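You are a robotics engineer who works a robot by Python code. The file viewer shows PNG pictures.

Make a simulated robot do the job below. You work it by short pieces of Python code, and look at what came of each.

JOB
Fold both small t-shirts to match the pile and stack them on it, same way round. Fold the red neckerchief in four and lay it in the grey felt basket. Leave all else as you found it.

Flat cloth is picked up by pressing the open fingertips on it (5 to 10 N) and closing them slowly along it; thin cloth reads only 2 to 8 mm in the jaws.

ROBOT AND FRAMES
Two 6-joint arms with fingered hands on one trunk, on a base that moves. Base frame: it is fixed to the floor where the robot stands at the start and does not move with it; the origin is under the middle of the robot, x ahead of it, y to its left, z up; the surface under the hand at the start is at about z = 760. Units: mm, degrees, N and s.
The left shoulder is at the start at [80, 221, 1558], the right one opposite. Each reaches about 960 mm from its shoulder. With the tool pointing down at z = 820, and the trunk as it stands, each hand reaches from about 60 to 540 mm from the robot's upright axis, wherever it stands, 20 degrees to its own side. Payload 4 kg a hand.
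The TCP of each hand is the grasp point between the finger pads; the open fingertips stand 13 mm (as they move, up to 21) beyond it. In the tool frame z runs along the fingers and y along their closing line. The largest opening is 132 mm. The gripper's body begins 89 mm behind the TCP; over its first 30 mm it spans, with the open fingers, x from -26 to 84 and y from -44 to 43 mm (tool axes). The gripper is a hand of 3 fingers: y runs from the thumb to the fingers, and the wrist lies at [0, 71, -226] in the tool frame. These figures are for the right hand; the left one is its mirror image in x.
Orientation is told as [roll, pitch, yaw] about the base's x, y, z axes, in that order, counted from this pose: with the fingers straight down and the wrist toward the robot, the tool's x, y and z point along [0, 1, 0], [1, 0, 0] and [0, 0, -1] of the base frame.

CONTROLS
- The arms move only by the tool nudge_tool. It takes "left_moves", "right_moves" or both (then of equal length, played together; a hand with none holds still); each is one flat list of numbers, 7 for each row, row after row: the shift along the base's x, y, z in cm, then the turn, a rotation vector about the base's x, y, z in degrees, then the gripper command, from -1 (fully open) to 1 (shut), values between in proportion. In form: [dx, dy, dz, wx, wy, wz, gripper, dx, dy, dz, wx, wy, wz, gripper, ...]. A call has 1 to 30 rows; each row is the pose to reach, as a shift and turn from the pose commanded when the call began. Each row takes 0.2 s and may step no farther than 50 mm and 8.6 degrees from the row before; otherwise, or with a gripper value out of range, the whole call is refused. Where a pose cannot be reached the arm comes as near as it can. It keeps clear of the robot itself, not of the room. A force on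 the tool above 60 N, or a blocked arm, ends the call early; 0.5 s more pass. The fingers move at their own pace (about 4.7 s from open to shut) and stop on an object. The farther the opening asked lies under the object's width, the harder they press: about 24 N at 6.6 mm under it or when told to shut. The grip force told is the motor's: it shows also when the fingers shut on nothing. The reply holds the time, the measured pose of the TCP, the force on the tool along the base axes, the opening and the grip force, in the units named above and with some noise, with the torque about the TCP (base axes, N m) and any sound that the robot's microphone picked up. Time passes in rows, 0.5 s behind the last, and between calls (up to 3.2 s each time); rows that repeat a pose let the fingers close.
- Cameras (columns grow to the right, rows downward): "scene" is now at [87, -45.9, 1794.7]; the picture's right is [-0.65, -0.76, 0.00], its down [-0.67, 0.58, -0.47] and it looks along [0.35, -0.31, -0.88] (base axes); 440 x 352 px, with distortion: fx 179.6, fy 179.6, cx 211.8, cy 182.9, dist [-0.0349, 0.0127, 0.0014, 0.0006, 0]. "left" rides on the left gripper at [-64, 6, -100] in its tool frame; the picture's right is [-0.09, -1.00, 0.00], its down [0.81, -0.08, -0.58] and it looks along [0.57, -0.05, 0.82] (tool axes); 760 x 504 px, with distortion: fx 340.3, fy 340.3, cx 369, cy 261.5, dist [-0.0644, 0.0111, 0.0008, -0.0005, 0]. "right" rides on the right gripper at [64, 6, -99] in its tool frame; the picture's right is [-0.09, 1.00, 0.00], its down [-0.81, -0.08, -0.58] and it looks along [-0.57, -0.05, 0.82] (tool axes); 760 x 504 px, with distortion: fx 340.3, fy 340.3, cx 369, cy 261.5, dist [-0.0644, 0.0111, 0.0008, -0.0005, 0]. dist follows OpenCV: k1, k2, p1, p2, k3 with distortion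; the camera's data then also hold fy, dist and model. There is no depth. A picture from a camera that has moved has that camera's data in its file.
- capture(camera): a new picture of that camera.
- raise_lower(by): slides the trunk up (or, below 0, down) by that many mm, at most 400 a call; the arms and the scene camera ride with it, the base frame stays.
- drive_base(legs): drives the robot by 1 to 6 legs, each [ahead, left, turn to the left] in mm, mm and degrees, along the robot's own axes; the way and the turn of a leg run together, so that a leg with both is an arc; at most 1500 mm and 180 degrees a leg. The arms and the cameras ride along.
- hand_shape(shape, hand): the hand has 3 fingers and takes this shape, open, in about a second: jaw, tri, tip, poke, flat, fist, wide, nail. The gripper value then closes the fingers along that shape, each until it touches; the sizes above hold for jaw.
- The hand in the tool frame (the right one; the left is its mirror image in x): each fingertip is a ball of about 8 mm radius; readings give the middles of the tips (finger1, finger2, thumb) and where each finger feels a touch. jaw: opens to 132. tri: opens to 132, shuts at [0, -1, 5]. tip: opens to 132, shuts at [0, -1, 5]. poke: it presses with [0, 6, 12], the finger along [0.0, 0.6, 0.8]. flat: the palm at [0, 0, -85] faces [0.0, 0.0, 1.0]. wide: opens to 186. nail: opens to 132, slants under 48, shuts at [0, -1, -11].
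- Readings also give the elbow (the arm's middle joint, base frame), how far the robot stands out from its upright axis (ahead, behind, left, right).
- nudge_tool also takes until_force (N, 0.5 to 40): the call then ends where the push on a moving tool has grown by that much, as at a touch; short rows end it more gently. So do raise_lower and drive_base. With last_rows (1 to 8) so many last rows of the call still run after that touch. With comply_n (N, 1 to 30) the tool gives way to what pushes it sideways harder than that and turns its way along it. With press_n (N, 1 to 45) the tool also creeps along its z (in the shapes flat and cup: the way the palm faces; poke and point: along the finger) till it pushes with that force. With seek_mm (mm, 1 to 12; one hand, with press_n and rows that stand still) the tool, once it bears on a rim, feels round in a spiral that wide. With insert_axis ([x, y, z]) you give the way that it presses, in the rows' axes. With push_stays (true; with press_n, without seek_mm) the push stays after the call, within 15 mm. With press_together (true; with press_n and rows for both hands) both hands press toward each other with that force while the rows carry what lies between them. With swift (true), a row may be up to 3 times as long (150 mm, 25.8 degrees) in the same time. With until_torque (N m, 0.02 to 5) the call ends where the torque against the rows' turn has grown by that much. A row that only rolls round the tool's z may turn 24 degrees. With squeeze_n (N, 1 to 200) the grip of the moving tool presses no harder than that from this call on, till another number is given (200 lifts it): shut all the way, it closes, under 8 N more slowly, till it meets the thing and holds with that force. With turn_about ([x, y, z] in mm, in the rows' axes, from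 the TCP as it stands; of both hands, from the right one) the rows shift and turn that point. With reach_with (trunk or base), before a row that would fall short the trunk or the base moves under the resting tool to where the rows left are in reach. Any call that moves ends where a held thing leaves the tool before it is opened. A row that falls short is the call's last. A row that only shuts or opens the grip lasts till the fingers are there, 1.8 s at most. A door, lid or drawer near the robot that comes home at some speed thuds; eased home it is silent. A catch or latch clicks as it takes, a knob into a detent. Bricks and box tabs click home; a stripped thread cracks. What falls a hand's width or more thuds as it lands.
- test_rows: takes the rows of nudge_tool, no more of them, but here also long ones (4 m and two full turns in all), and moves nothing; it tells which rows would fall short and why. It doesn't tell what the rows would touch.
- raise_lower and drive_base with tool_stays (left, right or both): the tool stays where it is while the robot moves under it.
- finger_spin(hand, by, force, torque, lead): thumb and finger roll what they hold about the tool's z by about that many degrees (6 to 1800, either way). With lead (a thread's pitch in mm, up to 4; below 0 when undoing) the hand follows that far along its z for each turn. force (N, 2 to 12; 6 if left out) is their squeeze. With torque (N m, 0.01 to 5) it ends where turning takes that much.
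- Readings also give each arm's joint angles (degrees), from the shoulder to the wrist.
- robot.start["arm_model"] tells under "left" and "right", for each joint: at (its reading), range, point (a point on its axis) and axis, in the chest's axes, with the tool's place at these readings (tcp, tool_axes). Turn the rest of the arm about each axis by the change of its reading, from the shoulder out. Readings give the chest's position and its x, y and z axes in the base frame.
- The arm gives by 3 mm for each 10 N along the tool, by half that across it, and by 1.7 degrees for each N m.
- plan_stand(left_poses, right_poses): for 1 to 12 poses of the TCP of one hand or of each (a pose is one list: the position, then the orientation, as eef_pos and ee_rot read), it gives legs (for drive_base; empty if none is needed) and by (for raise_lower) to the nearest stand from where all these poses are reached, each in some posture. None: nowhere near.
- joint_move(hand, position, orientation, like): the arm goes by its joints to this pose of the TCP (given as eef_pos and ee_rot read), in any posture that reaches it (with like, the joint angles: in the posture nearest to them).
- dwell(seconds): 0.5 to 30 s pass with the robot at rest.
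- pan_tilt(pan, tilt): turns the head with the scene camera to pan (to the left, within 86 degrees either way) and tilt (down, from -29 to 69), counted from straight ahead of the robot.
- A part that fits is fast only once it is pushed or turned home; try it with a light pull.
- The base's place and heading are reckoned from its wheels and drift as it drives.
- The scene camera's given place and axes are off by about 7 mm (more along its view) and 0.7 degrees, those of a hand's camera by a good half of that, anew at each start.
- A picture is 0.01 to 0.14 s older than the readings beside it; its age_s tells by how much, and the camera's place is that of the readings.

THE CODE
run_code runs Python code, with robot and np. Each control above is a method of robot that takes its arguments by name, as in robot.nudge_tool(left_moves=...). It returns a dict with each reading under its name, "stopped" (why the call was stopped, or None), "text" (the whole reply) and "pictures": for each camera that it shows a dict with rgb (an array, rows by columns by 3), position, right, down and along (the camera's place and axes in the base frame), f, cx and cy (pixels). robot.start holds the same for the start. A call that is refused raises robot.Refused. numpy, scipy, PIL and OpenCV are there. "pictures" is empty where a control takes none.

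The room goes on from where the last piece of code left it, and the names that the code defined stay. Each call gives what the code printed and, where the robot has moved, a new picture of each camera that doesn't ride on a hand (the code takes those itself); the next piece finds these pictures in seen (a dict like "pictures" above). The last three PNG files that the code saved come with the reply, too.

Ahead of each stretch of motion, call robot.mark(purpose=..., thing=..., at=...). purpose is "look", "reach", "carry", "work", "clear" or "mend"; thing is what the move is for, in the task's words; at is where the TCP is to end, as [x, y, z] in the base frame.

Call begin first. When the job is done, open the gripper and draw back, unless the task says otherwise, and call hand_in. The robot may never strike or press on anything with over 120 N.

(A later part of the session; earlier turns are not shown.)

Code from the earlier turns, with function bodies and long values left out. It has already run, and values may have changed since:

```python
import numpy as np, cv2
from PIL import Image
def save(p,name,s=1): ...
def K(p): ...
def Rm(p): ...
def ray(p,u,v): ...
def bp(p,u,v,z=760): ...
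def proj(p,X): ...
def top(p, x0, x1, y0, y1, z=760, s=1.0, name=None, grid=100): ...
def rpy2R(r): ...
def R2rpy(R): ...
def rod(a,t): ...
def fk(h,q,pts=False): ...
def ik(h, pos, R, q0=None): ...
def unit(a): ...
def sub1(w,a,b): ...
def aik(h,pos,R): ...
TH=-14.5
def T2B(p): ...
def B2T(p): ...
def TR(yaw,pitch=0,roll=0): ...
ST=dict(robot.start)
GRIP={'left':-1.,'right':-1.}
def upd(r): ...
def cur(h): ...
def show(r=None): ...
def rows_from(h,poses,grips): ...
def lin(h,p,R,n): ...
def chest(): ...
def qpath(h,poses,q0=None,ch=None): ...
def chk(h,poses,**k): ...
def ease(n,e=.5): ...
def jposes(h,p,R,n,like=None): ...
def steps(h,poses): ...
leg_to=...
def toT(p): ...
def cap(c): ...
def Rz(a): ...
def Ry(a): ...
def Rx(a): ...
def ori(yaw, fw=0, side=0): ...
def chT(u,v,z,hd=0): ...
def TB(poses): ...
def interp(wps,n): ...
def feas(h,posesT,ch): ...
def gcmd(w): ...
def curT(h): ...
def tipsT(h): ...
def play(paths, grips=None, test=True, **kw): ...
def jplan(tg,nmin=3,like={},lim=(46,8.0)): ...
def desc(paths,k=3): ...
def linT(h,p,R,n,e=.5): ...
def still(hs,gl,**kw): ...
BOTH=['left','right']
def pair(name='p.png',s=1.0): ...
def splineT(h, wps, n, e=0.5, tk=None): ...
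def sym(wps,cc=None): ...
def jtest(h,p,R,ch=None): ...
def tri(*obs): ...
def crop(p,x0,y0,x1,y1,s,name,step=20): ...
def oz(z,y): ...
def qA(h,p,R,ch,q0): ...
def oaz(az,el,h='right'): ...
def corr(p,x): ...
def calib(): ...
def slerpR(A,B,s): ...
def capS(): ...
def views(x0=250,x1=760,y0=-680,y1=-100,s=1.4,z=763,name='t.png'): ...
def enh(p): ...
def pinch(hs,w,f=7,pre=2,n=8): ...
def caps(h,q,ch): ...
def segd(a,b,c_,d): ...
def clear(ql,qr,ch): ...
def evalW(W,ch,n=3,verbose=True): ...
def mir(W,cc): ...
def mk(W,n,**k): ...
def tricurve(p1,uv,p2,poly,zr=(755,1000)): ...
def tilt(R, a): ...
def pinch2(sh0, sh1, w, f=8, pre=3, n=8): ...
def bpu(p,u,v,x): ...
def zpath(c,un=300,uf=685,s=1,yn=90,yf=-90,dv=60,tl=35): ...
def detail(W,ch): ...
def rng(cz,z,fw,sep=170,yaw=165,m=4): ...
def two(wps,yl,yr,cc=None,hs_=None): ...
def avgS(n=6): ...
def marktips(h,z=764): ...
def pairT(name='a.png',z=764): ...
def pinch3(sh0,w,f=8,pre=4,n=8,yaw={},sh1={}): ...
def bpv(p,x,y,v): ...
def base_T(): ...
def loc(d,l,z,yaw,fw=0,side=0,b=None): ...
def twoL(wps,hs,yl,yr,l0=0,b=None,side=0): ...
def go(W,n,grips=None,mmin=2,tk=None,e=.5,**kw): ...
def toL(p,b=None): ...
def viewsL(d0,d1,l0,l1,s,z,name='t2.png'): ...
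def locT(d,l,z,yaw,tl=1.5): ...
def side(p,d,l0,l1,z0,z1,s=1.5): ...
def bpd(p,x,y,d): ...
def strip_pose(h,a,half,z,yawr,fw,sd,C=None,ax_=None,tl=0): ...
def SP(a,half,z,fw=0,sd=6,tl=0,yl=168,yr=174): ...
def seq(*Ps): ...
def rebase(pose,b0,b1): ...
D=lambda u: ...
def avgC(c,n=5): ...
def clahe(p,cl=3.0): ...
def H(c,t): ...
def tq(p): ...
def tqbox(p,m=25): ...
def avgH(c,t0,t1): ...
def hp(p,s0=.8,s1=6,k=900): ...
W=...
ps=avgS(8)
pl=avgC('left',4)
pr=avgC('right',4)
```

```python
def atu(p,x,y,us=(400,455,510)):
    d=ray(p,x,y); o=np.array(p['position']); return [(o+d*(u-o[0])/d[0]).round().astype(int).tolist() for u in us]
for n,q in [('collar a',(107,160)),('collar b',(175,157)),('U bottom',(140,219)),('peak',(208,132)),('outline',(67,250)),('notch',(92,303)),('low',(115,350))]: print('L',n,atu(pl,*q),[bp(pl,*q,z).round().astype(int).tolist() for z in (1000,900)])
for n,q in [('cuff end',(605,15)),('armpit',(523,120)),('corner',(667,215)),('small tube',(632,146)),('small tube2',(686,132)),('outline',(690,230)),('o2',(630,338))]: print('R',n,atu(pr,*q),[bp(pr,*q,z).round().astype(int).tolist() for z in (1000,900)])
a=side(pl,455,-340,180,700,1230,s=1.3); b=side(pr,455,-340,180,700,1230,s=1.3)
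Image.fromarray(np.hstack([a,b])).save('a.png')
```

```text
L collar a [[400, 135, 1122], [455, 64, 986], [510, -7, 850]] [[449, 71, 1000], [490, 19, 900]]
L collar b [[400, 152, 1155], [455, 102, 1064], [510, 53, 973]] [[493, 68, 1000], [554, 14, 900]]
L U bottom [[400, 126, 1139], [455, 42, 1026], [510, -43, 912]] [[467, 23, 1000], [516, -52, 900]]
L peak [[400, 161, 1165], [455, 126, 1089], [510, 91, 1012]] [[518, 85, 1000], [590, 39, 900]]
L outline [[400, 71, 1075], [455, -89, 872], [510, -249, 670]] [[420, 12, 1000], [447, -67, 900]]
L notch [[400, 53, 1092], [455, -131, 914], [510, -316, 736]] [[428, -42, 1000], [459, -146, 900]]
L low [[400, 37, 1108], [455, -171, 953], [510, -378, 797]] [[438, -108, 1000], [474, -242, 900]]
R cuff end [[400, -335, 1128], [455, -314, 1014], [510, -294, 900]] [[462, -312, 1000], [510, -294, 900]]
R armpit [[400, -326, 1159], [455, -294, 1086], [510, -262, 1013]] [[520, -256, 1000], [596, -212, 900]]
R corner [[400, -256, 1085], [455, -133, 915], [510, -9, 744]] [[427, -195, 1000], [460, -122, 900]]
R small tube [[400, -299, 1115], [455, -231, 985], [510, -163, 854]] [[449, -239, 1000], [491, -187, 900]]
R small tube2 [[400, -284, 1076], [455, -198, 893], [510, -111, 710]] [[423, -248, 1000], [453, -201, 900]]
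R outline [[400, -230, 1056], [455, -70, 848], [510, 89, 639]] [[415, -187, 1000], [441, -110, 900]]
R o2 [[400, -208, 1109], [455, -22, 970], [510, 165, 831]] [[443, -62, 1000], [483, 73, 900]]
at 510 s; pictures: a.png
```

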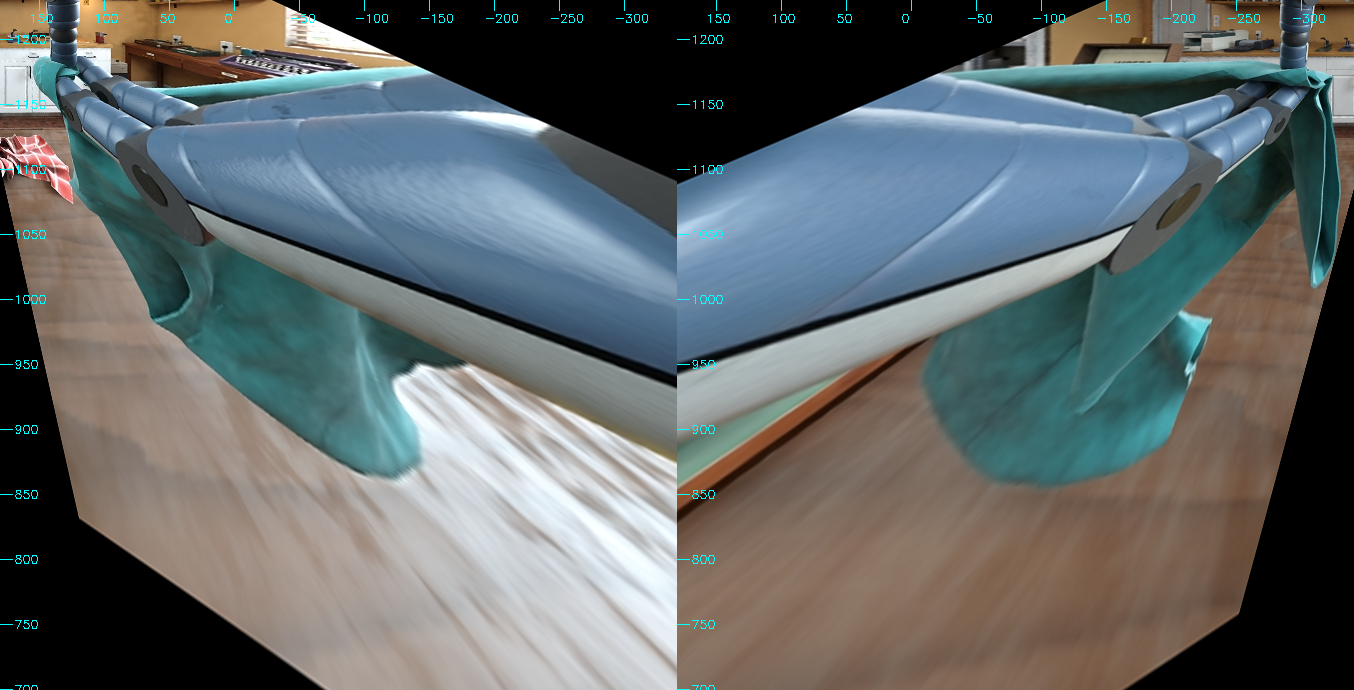

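```python
robot.mark(purpose='carry',thing='turquoise t-shirt',at=T2B([490,-350,1160]).tolist())
W=twoL([(440,1175,55),(415,1160,56)],[196,192],[-167,-167],[164,166],l0=-45)
W['left'][1]=loc(415,192-20,1160,-167,56); W['right'][1]=loc(415,-192-20,1160,166,56)
print(evalW(W,chest()))
go(W,5)
r=upd(robot.drive_base(legs=[leg_to([80,-330],TH)])); show(r); print(base_T())
ps=avgS(8); pl=avgC('left',4); pr=avgC('right',4)
Image.fromarray(side(toL(clahe(ps,2)),415,-290,250,700,1230,s=2.0)).save('s.png')
Image.fromarray(np.hstack([clahe(pl,3)['rgb'],clahe(pr,3)['rgb']])).save('a.png')
```

```text
({'left': 9, 'right': 7}, 230)
left min margin 9 max step 4 end q [-30. -40.   0. 137. -89. -39. -84.]
right min margin 7 max step 27 end q [-12. -43.   0. 138. -90. -21. -81.]
  rows 5 steps [16.6  0.9]
t 511.5 stopped None chestT [   3.  -22. 1535.] base [-1.9, -22.3, -14.2]
  left T [ 416.2  154.2 1160. ] rpy [  17.4   53.6 -158.1] F [-0.8 -5.3 -2.2] w 3.3 gf 23.6 q [-30 -41   0 138 -89 -38 -85]
  right T [ 419.4 -232.8 1160.6] rpy [-20.   53.7 155.9] F [-2.1 -0.  -1.7] w 10.9 gf 24.2 q [-13 -44   0 139 -92 -22 -79]
t 514.0 stopped None chestT [  79. -330. 1535.] base [-8.2, -342.6, -14.1]
  left T [ 492.9 -155.2 1159.2] rpy [  17.7   53.8 -157.7] F [-1.3 -5.7 -2.5] w 3.3 gf 24.1 q [-30 -41   0 138 -90 -39 -84]
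  right T [ 495.3 -542.7 1161.4] rpy [-19.4  54.  156.3] F [-2.4  0.5 -2.2] w 10.9 gf 24.2 q [-13 -44   0 138 -92 -22 -78]
(np.float64(77.84137873795115), np.float64(-333.7404976267862), 0.40000000000000036)
at 515 s; pictures: scene, s.png, a.png
```

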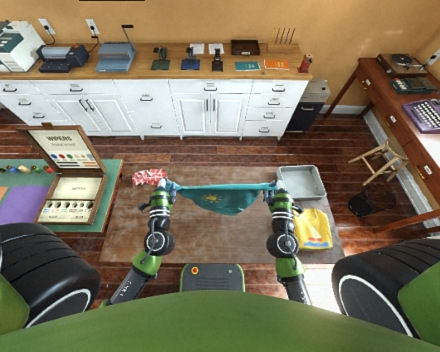

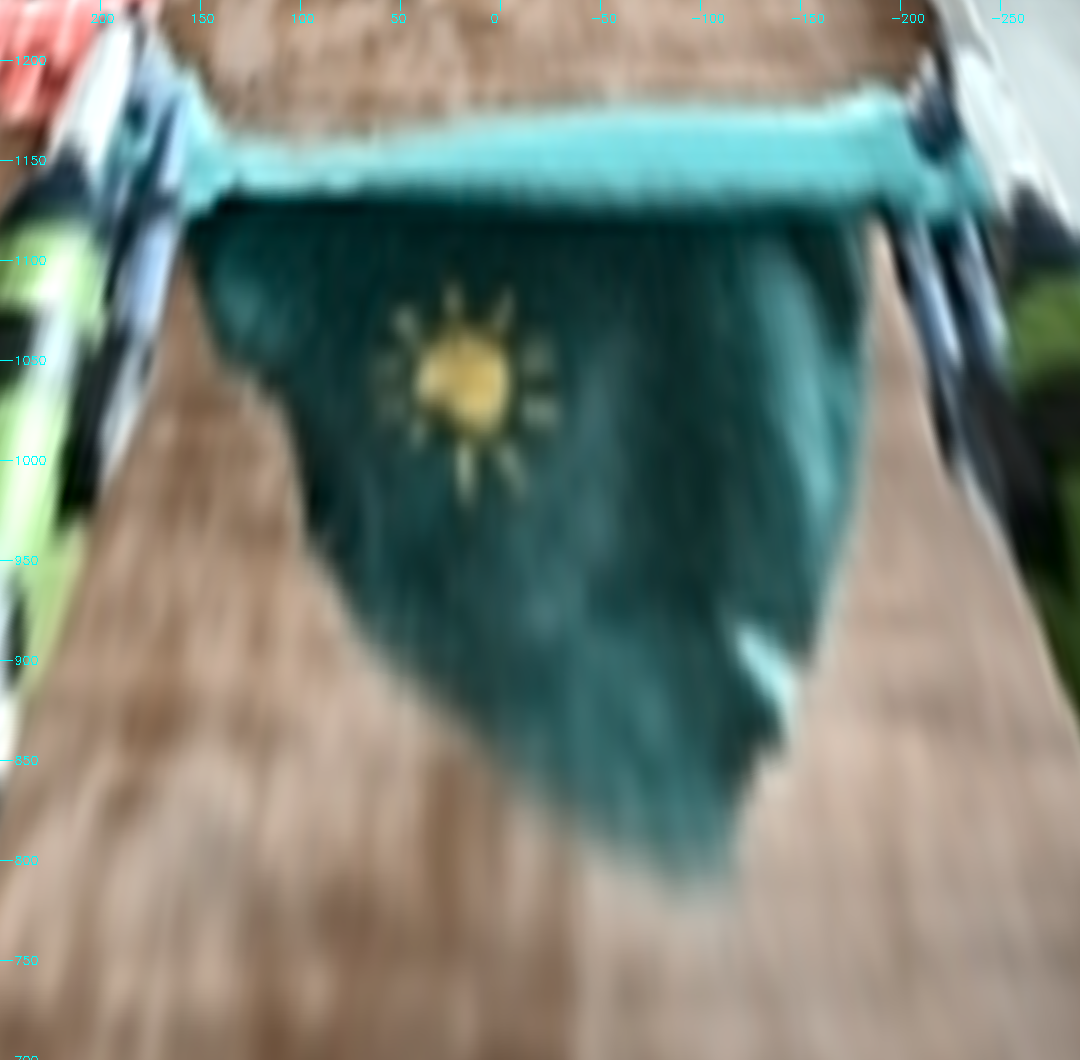

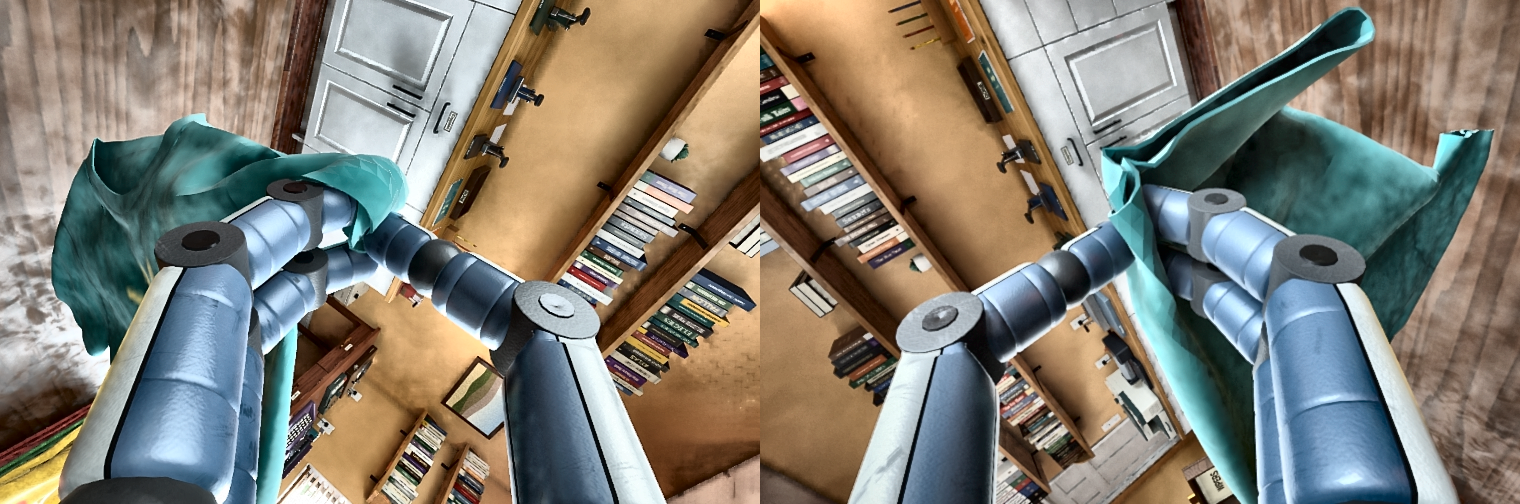

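```python
Image.fromarray(np.vstack([np.hstack([side(toL(clahe(p,2)),d,-290,250,720,1200,s=1.0) for p in (pl,ps,pr)]) for d in (395,425)])).save('a.png')
for cz in (1475,1455):
  ch=chT(78,-334,cz,0)
  for d,z,fw in [(415,1160-(1535-cz),56),(700,800,40),(720,800,45),(740,800,45),(740,800,52)]:
    W=twoL([(d,z,fw)],185,-167,167,l0=-10); print(cz,d,z,fw,[(lambda q:(None if q[0] is None else int(q[0][3]),round(q[1])))(qA(h,*W[h][0],ch,None)) for h in BOTH])
```

```text
1475 415 1100 56 [(137, 9), (138, 9)]
1475 700 800 40 [(44, 28), (43, 22)]
1475 720 800 45 [(29, 14), (28, 9)]
1475 740 800 45 [(None, -99), (None, -99)]
1475 740 800 52 [(None, -99), (None, -99)]
1455 415 1080 56 [(137, 9), (138, 9)]
1455 700 800 40 [(52, 38), (51, 32)]
1455 720 800 45 [(41, 20), (41, 15)]
1455 740 800 45 [(32, 16), (31, 11)]
1455 740 800 52 [(None, -99), (None, -99)]
at 515 s; pictures: a.png
```

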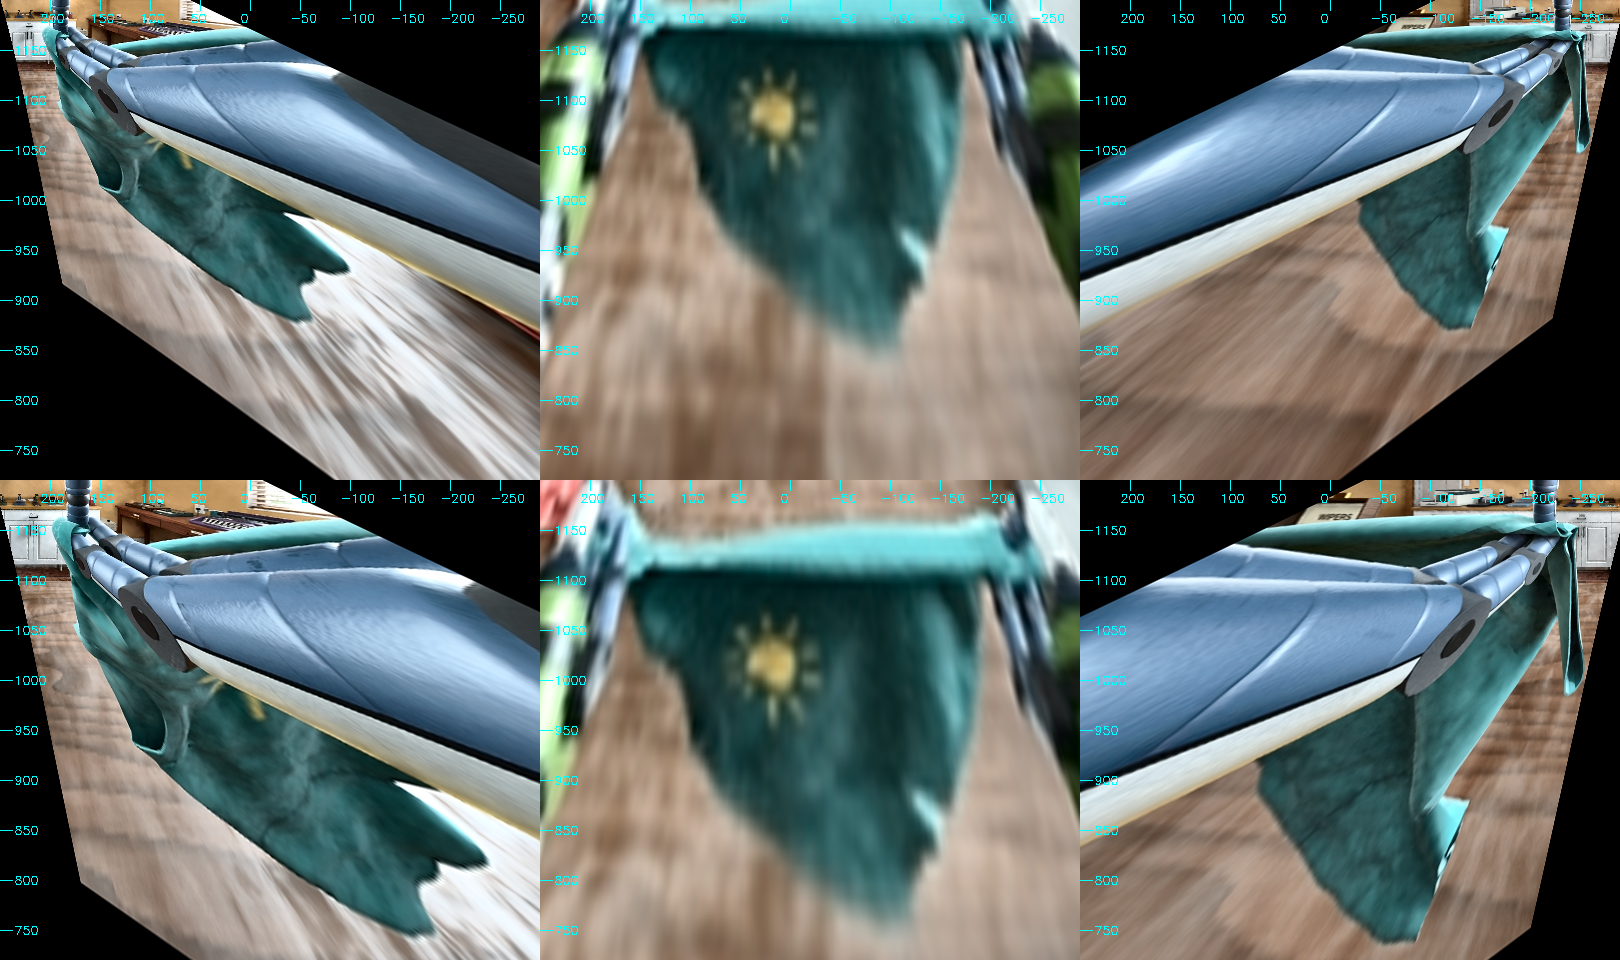

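```python
robot.mark(purpose='work',thing='turquoise t-shirt',at=T2B([795,-350,805]).tolist())
r=upd(robot.raise_lower(by=-68)); show(r)
W=twoL([(500,1040,52),(605,935,45),(718,808,40)],[188,186,186],-167,167,l0=-15)
print(evalW(W,chest()))
paths=jplan({h:W[h][0] for h in BOTH},3) if False else None
go(W,16,e=.3)
views(330,850,-680,-20,1.1,765,'t2.png'); ps=avgS(4); top(clahe(ps,2),300,850,-700,0,z=765,s=1.6,name='s.png',grid=50); pair('a.png')
```

```text
t 516.8 stopped None chestT [  80. -334. 1466.] base [-8.1, -342.9, -14.1]
  left T [ 493.4 -159.8 1093.2] rpy [  18.2   53.8 -157.4] F [-0.8 -4.8 -2.4] w 3.3 gf 24.1 q [-31 -41   0 138 -90 -39 -84]
  right T [ 495.7 -545.1 1093.8] rpy [-19.6  53.9 156.2] F [-1.8 -0.1 -1. ] w 10.9 gf 24.3 q [-13 -44   0 139 -92 -22 -79]
({'left': 23, 'right': 22}, 198)
left min margin 12 max step 11 end q [  -8.   19.    0.   44. -132.  -23.  -34.]
right min margin 11 max step 13 end q [  -5.   19.    0.   44. -140.  -20.  -27.]
  rows 16 steps [30.1  1.5]
t 520.9 stopped None chestT [  84. -334. 1467.] base [-8.1, -342.9, -14.1]
  left T [ 796.4 -157.7  804.9] rpy [  10.3   38.6 -163.1] F [-1.1 -3.6 -1.9] w 3.3 gf 24.3 q [  -8   18    0   46 -131  -22  -35]
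  right T [ 798.7 -531.3  805.8] rpy [-10.8  38.8 163.5] F [-2.1 -0.6 -1. ] w 10.9 gf 24.1 q [  -5   18    0   46 -140  -20  -28]
at 521 s; pictures: scene, t2.png, s.png, a.png
```

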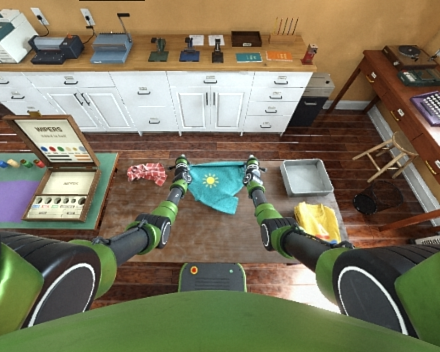

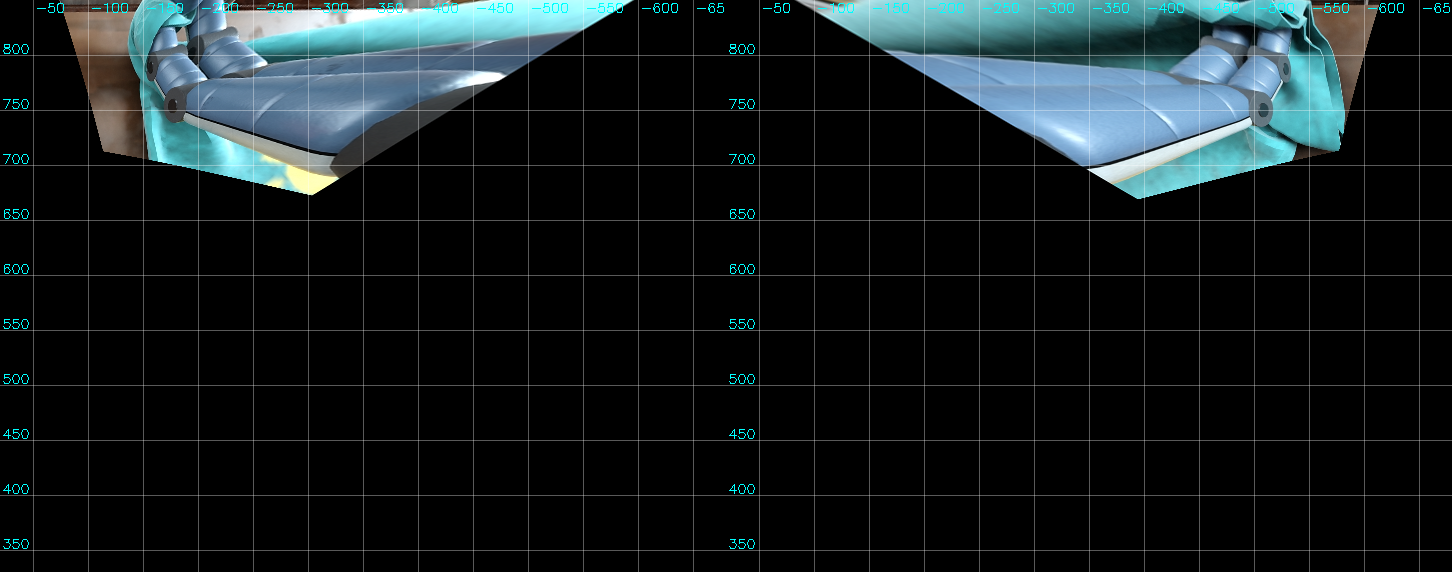

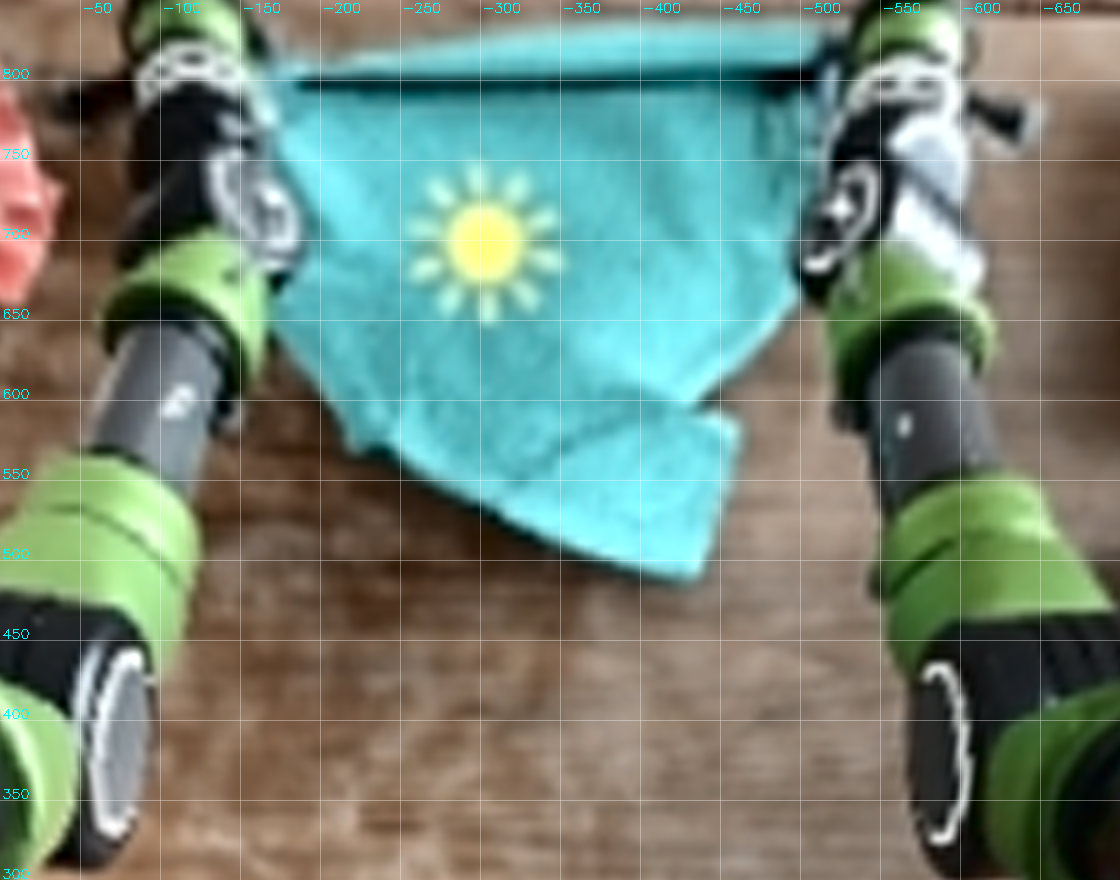

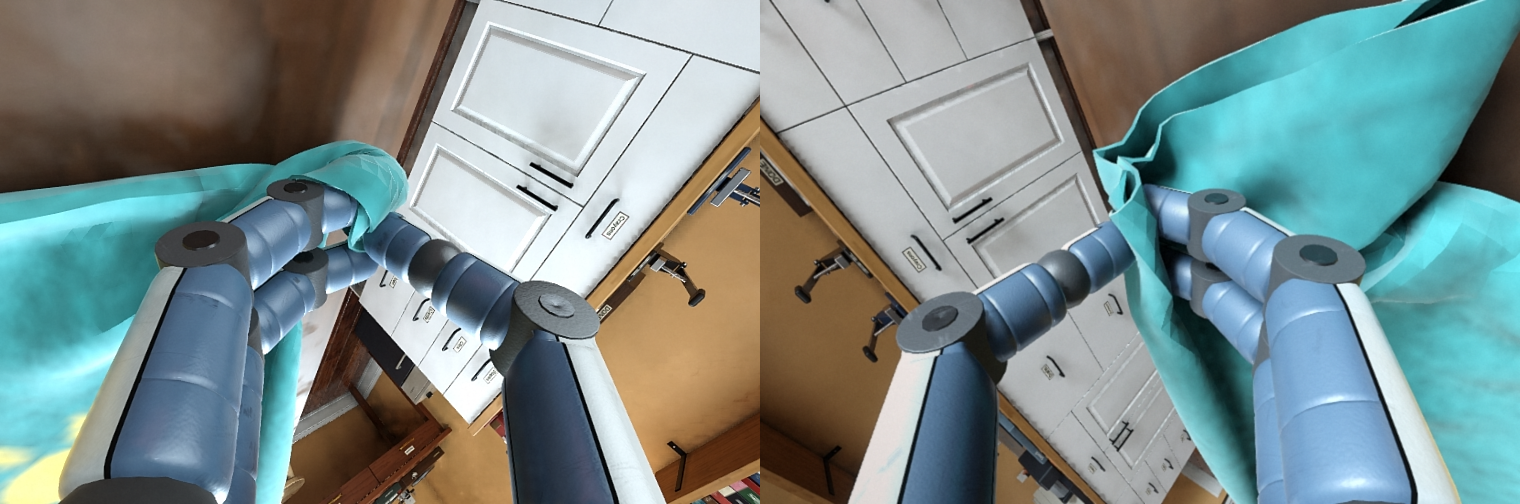

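```python
robot.mark(purpose='clear',thing='turquoise t-shirt',at=T2B([770,-535,850]).tolist())
pL,RL=curT('left'); pR,RR=curT('right')
paths={'left':TB([(pL+[0,-2,-4],RL),(pL+[0,-4,-8],RL),(pL+[0,-4,-9],RL),(pL+[-2,-4,-8],RL),(pL+[-8,-4,2],RL)]),
       'right':TB([(pR+[0,2,-4],RR),(pR+[0,4,-7],RR),(pR+[0,4,-8],RR),(pR+[-2,4,-7],RR),(pR+[-8,4,3],RR)])}
g=[gcmd(x) for x in (14,22,30,36,40)]
r=play(paths,{'left':g,'right':[gcmd(x) for x in (18,26,32,38,42)]}); show(r)
robot.mark(purpose='reach',thing='turquoise t-shirt shoulder and hem corner',at=T2B([580,-265,880]).tolist())
W={'left':[(np.array([762,-165,850.]),ori(-166,32,0)),(np.array([675,-205,895.]),ori(-154,14,0)),(np.array([580,-262,885.]),ori(-138,0,0))],
   'right':[(np.array([772,-530,845.]),ori(168,32,0)),(np.array([745,-550,880.]),ori(172,16,0)),(np.array([725,-575,880.]),ori(174,0,0))]}
print(evalW(W,chest()))
go(W,10,grips={'left':gcmd(46),'right':gcmd(46)})
views(450,850,-680,-100,1.3,765,'t2.png'); ps=avgS(4); top(clahe(ps,2),400,860,-700,-50,z=765,s=1.8,name='s.png',grid=50); pair('a.png')
```

```text
t 523.5 stopped None chestT [  84. -334. 1467.] base [-8.2, -342.9, -14.1]
  left T [ 787.4 -160.4  807.7] rpy [  10.1   38.6 -163.1] F [-1.  -1.3 -2. ] w 38.9 gf 0.0 q [  -9   16    0   49 -127  -22  -40]
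  right T [ 790.1 -526.4  809.3] rpy [-10.7  38.7 163.5] F [-1.7 -3.3 -1.2] w 41.2 gf 0.0 q [  -6   15    0   50 -134  -19  -33]
({'left': 31, 'right': -3}, 138)
left min margin 31 max step 35 end q [ -28.    6.    0.   93.  -37.  -84. -111.]
right min margin -3 max step 35 end q [   2.   18.    0.   76.   -3.  -54. -175.]
  rows 10 steps [33.1  7. ]
Traceback (most recent call last):
  File "code200", line 11, in <module>
    go(W,10,grips={'left':gcmd(46),'right':gcmd(46)})
    ~~^^^^^^^^^^^^^^^^^^^^^^^^^^^^^^^^^^^^^^^^^^^^^^^
  File "code124", line 13, in go
    if min(x[1] for x in o)<mmin or max(x[2] for x in o)>35: raise RuntimeError('margin '+h)
                                                             ^^^^^^^^^^^^^^^^^^^^^^^^^^^^^^^
RuntimeError: margin right
at 524 s; pictures: scene
```

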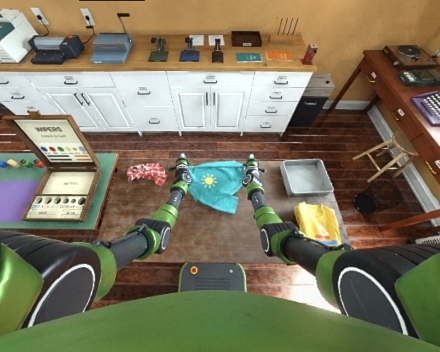

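```python
W={'left':[(np.array([762,-165,850.]),ori(-166,32,0)),(np.array([675,-205,895.]),ori(-154,14,0)),(np.array([580,-262,885.]),ori(-138,0,0))],
   'right':[(np.array([772,-528,845.]),ori(164,32,2)),(np.array([745,-548,880.]),ori(164,16,2)),(np.array([725,-572,880.]),ori(166,0,0))]}
print(evalW(W,chest()))
go(W,12,grips={'left':gcmd(46),'right':gcmd(46)})
views(450,850,-680,-100,1.3,765,'t2.png'); ps=avgS(4); top(clahe(ps,2),400,860,-700,-50,z=765,s=1.8,name='s.png',grid=50); pair('a.png')
```

```text
({'left': 31, 'right': 9}, 130)
left min margin 31 max step 29 end q [ -28.    6.    0.   93.  -37.  -84. -111.]
right min margin 9 max step 27 end q [   0.   18.    0.   75.  -11.  -55. -163.]
  rows 12 steps [27.6  5.9]
t 527.2 stopped None chestT [  83. -334. 1467.] base [-8.2, -342.9, -14.1]
  left T [ 581.  -262.2  885. ] rpy [ 1.000e-01  3.000e-01 -1.383e+02] F [ 0.  -0.1  0.4] w 44.9 gf 0.0 q [ -28    5    0   94  -38  -84 -111]
  right T [ 725.  -571.9  879.8] rpy [  0.    0.  166.2] F [0.1 0.3 0. ] w 45.2 gf 0.0 q [   0   18    0   76  -11  -55 -163]
at 527 s; pictures: scene, t2.png, s.png, a.png
```

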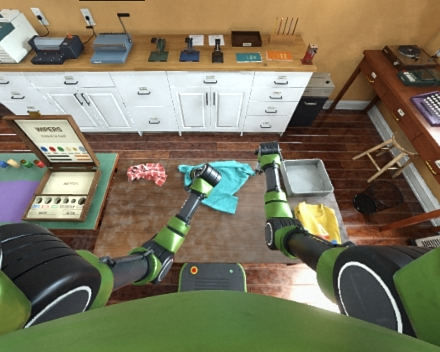

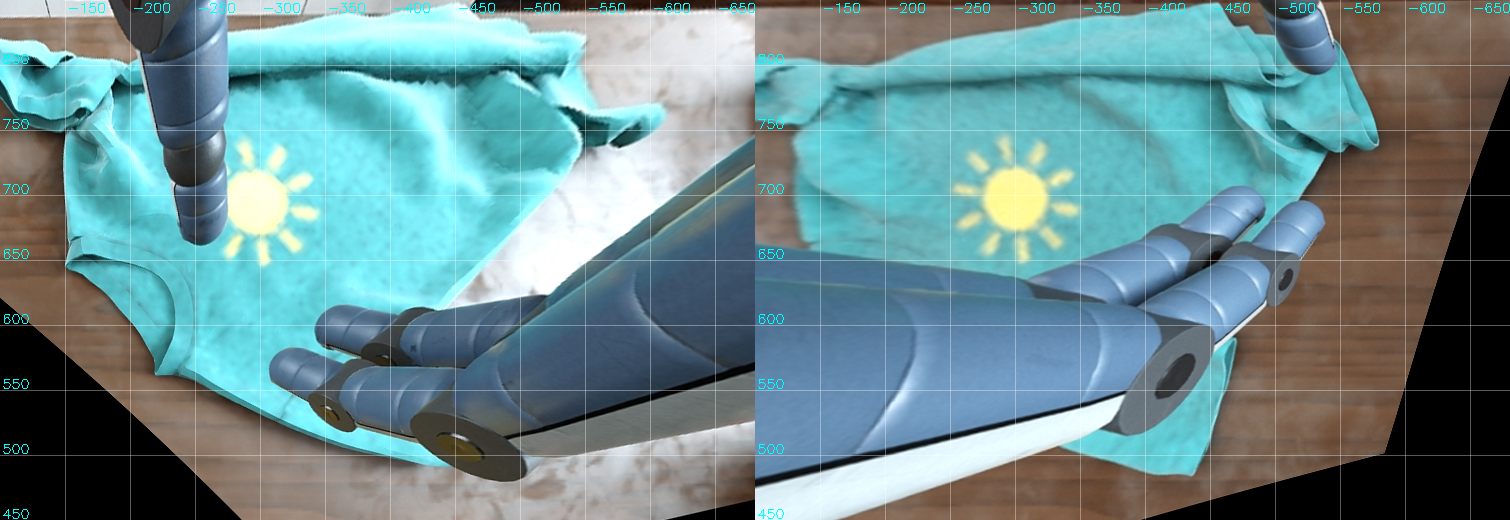

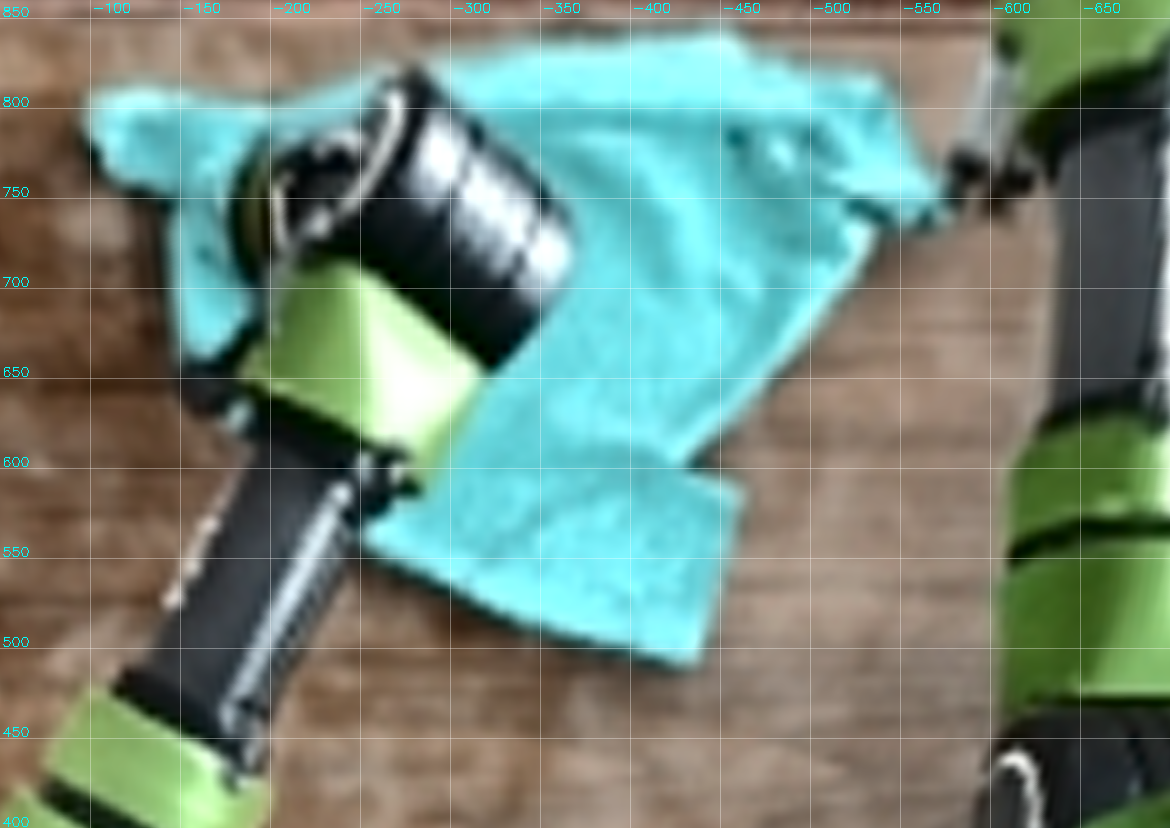

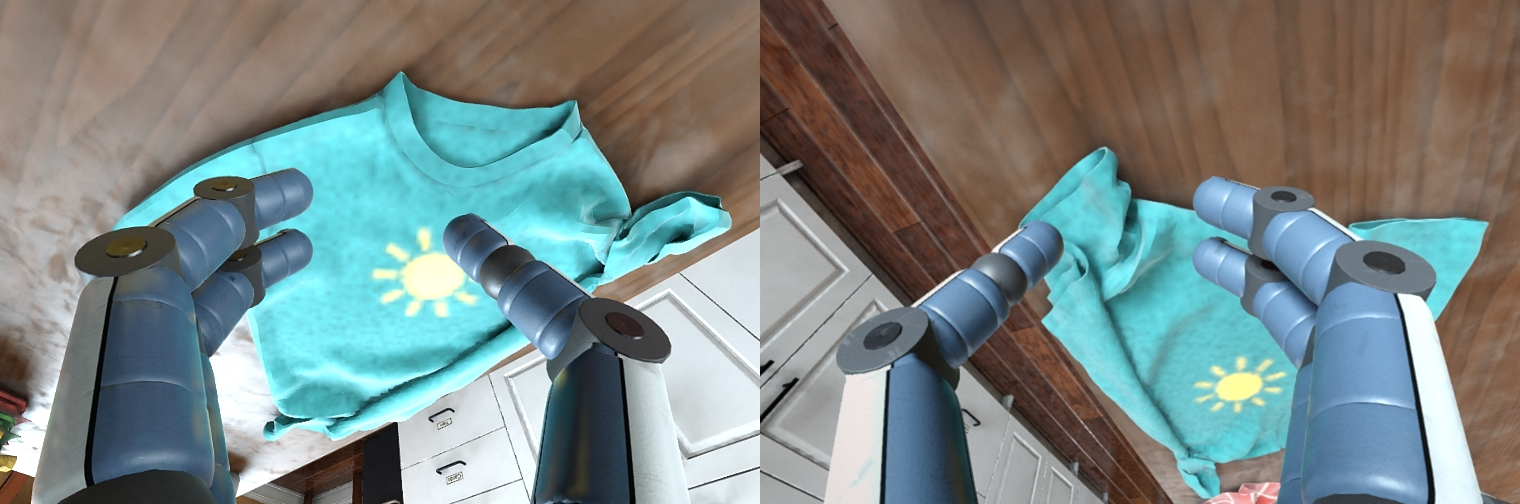

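```python
pl=avgC('left',3); pr=avgC('right',3)
a=top(clahe(pl,2),490,700,-350,-130,z=764,s=3.5,grid=20); b=top(clahe(pr,2),660,870,-620,-400,z=766,s=3.5,grid=20)
Image.fromarray(np.hstack([a,b])).save('t2.png')
crop(clahe(pr,2),250,130,450,340,5,'a.png'); crop(clahe(pl,2),540,140,750,310,5,'b.png');
print(tri((pl,266,433),(pr,348,149)))
```

```text
(array([ 738. , -579. ,  776.4]), [2.4, 2.4])
at 527 s; pictures: t2.png, a.png, b.png
```

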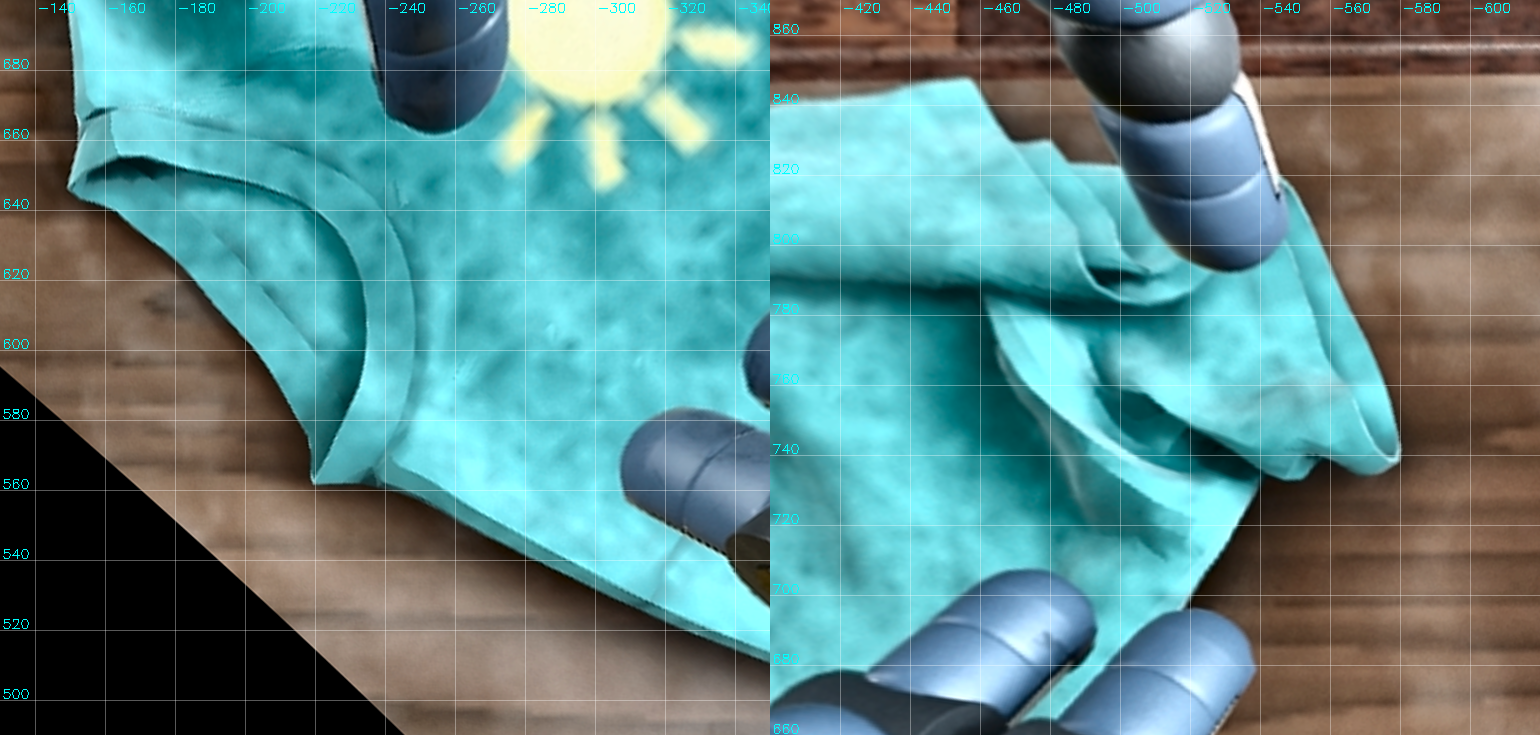

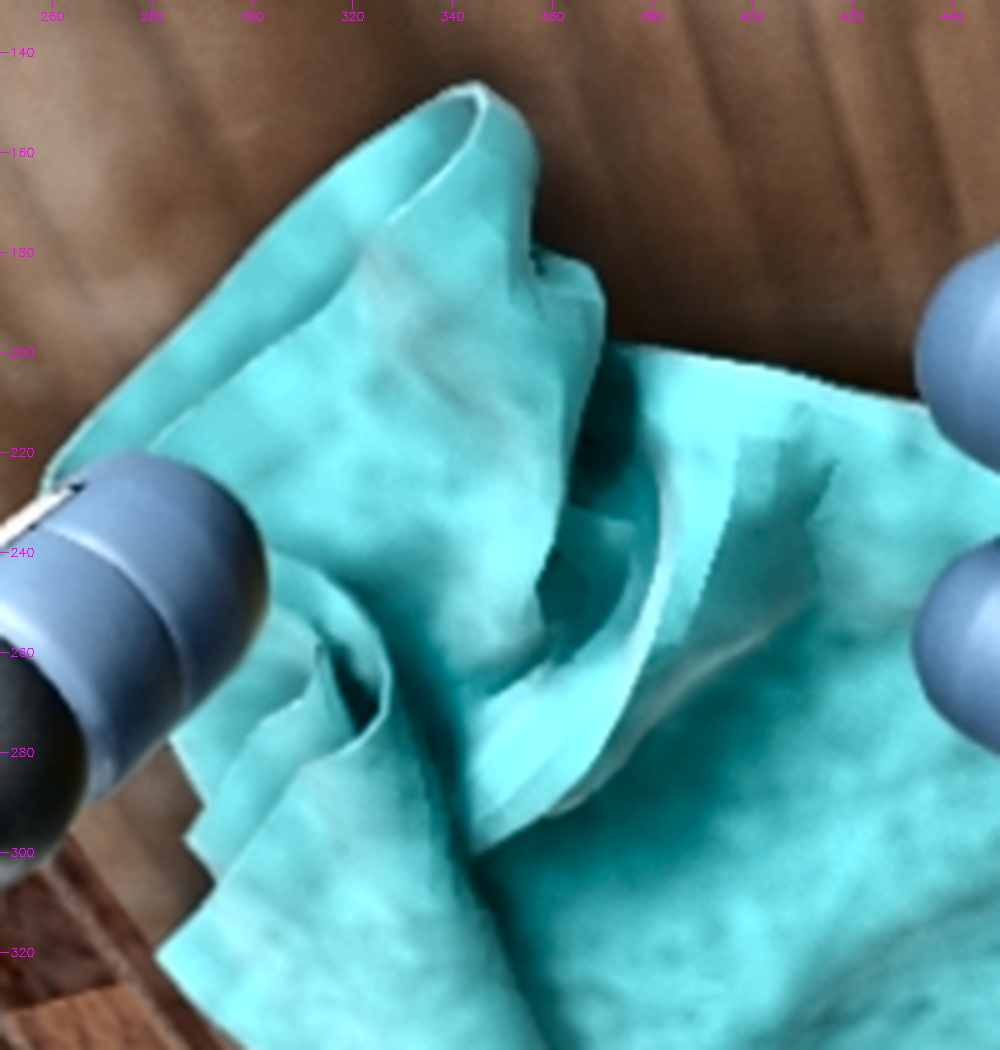

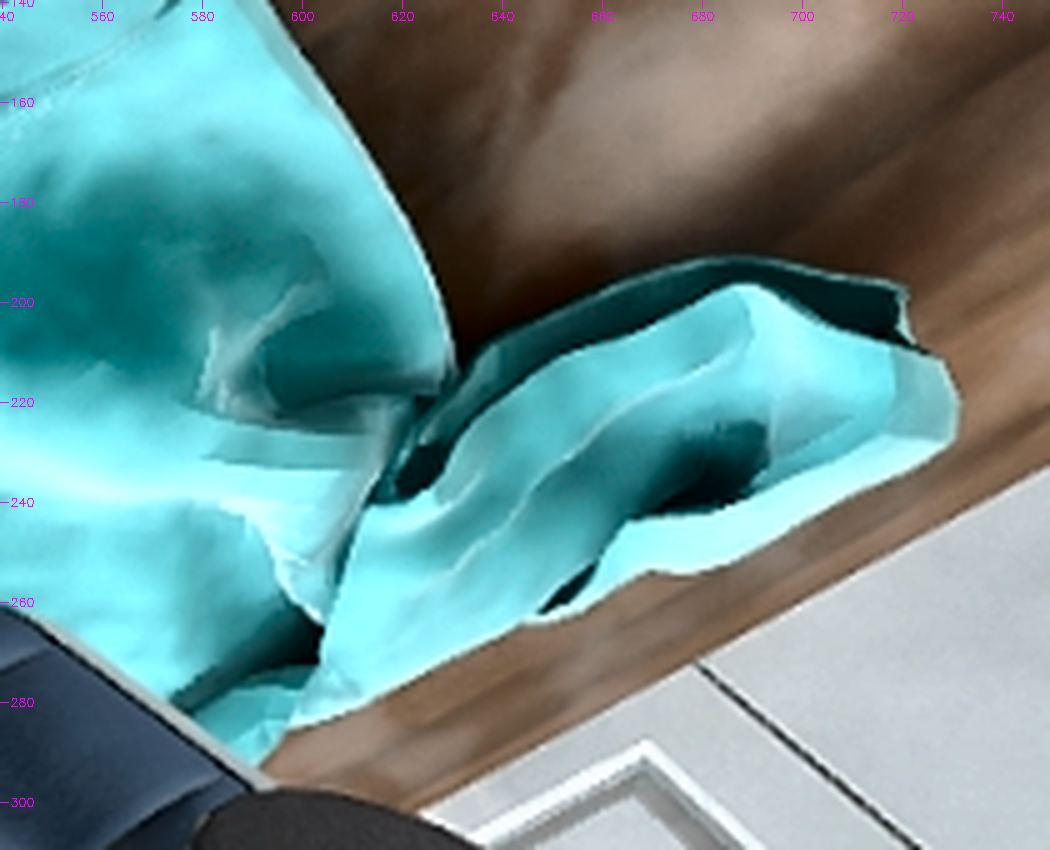

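```python
RLs=tilt(ori(-137,0,0),1.5); RRs=tilt(ori(168,0,0),1.5)
W={'left':[(np.array([578,-276,830.]),RLs),(np.array([577.5,-279,783.]),RLs)],'right':[(np.array([745,-565,830.]),RRs),(np.array([750,-562,785.]),RRs)]}
print(evalW(W,chest()),qA('right',np.array([750,-562,762.]),RRs,chest(),None),qA('left',np.array([578,-279,762.]),RLs,chest(),None))
go(W,5,grips={'left':gcmd(44),'right':gcmd(38)})
print(tipsT('left').round(1),tipsT('right').round(1)); pairT('a.png')
```

```text
({'left': 37, 'right': 9}, 120) (array([  -0.52115278,   33.30183545,    0.        ,   30.44162591,
        -17.36126617,  -27.0290045 , -154.49817526]), np.float64(17.50182474455221)) (array([-29.61938073,  10.15184353,   0.        ,  66.59958573,
       -39.55412318, -68.86345318, -95.31071681]), np.float64(46.136546823096154))
left min margin 32 max step 5 end q [-30.   9.   0.  72. -39. -72. -98.]
right min margin 9 max step 8 end q [  -1.   29.    0.   42.  -14.  -34. -158.]
  rows 5 steps [25.5  1.1]
t 528.7 stopped None chestT [  84. -334. 1467.] base [-8.1, -342.9, -14.1]
  left T [ 577.2 -279.4  782.9] rpy [  -0.4   -1.7 -136.7] F [ 0.2 -0.1  0.7] w 43.2 gf 0.0 q [-30   8   0  73 -38 -73 -98]
  right T [ 750.5 -562.2  784.8] rpy [ -0.2  -1.4 167.8] F [-0.5 -0.4  0. ] w 38.3 gf 0.0 q [   0   28    0   45  -14  -35 -159]
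[[ 547.  -291.6  779.2]
 [ 563.9 -309.6  778.4]
 [ 599.6 -258.1  778.8]] [[ 721.6 -568.2  780.1]
 [ 726.5 -544.1  780.2]
 [ 777.5 -568.2  779.3]]
at 529 s; pictures: scene, a.png
```

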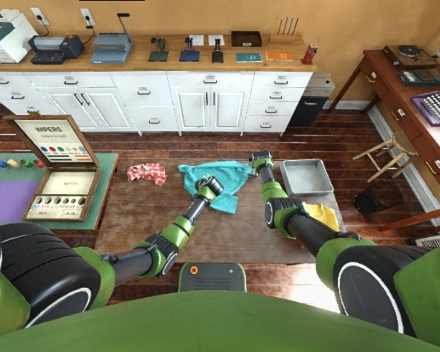

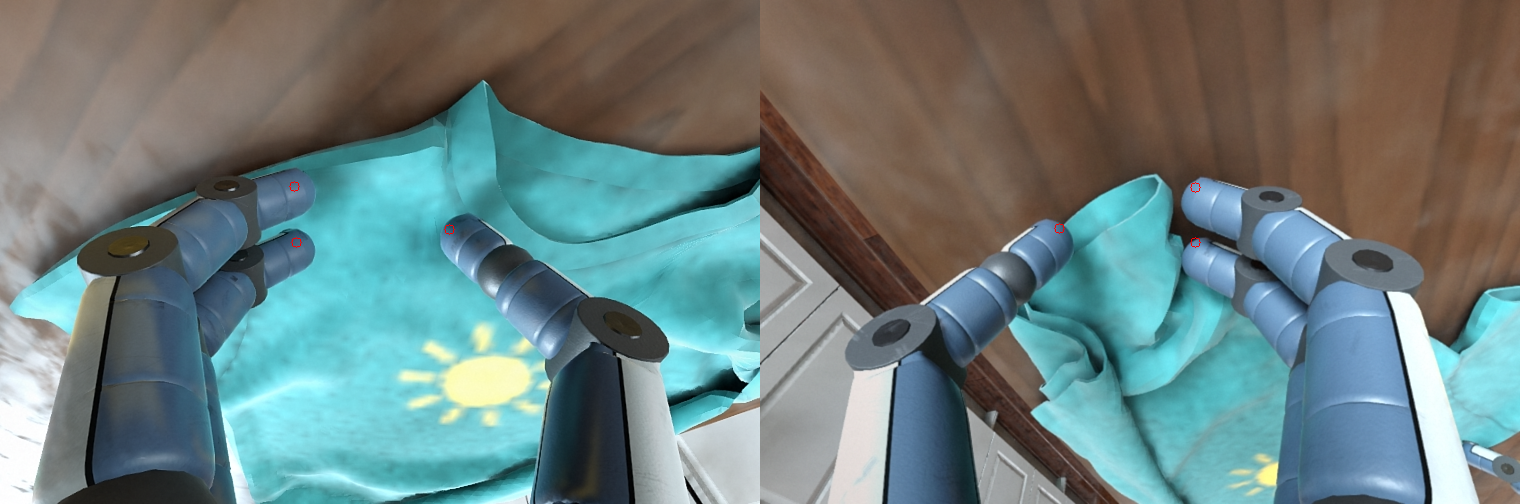

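```python
args={}
for h,sh,w in [('left',[1,-1,-8],44),('right',[2,3,-9],38)]:
    rows=[]
    for s in [0]*4+list(np.arange(1,9)/8)+[1]: rows+=list(T2B(sh)/10)+[0,0,0,gcmd(w*(1-s))]
    args[h+'_moves']=[float(x) for x in rows]; GRIP[h]=1.
r=upd(robot.nudge_tool(**args,press_n=8)); show(r)
for h in BOTH: print(ST[h+'_fingertips'])
pair('a.png')
```

```text
t 533.8 stopped None chestT [  82. -334. 1467.] base [-8.2, -342.9, -14.1]
  left T [ 577.8 -280.5  772.6] rpy [  -0.2   -1.8 -136.7] F [-0.1 -0.7  6.5] w 12.5 gf 24.1 q [-30   9   0  70 -39 -71 -97]
  right T [ 752.7 -559.   771.4] rpy [ -0.4  -1.4 167.9] F [-2.2  0.1  7.8] w 7.6 gf 24.3 q [  -1   31    0   37  -16  -30 -156]
[[-11.7, 9.3, 3.7], [12.6, 9.5, 2.9], [0.0, -7.4, 0.3]]
[[11.6, 1.0, 0.9], [-11.7, 7.7, 2.8], [0.4, -3.5, -0.1]]
at 534 s; pictures: scene, a.png
```

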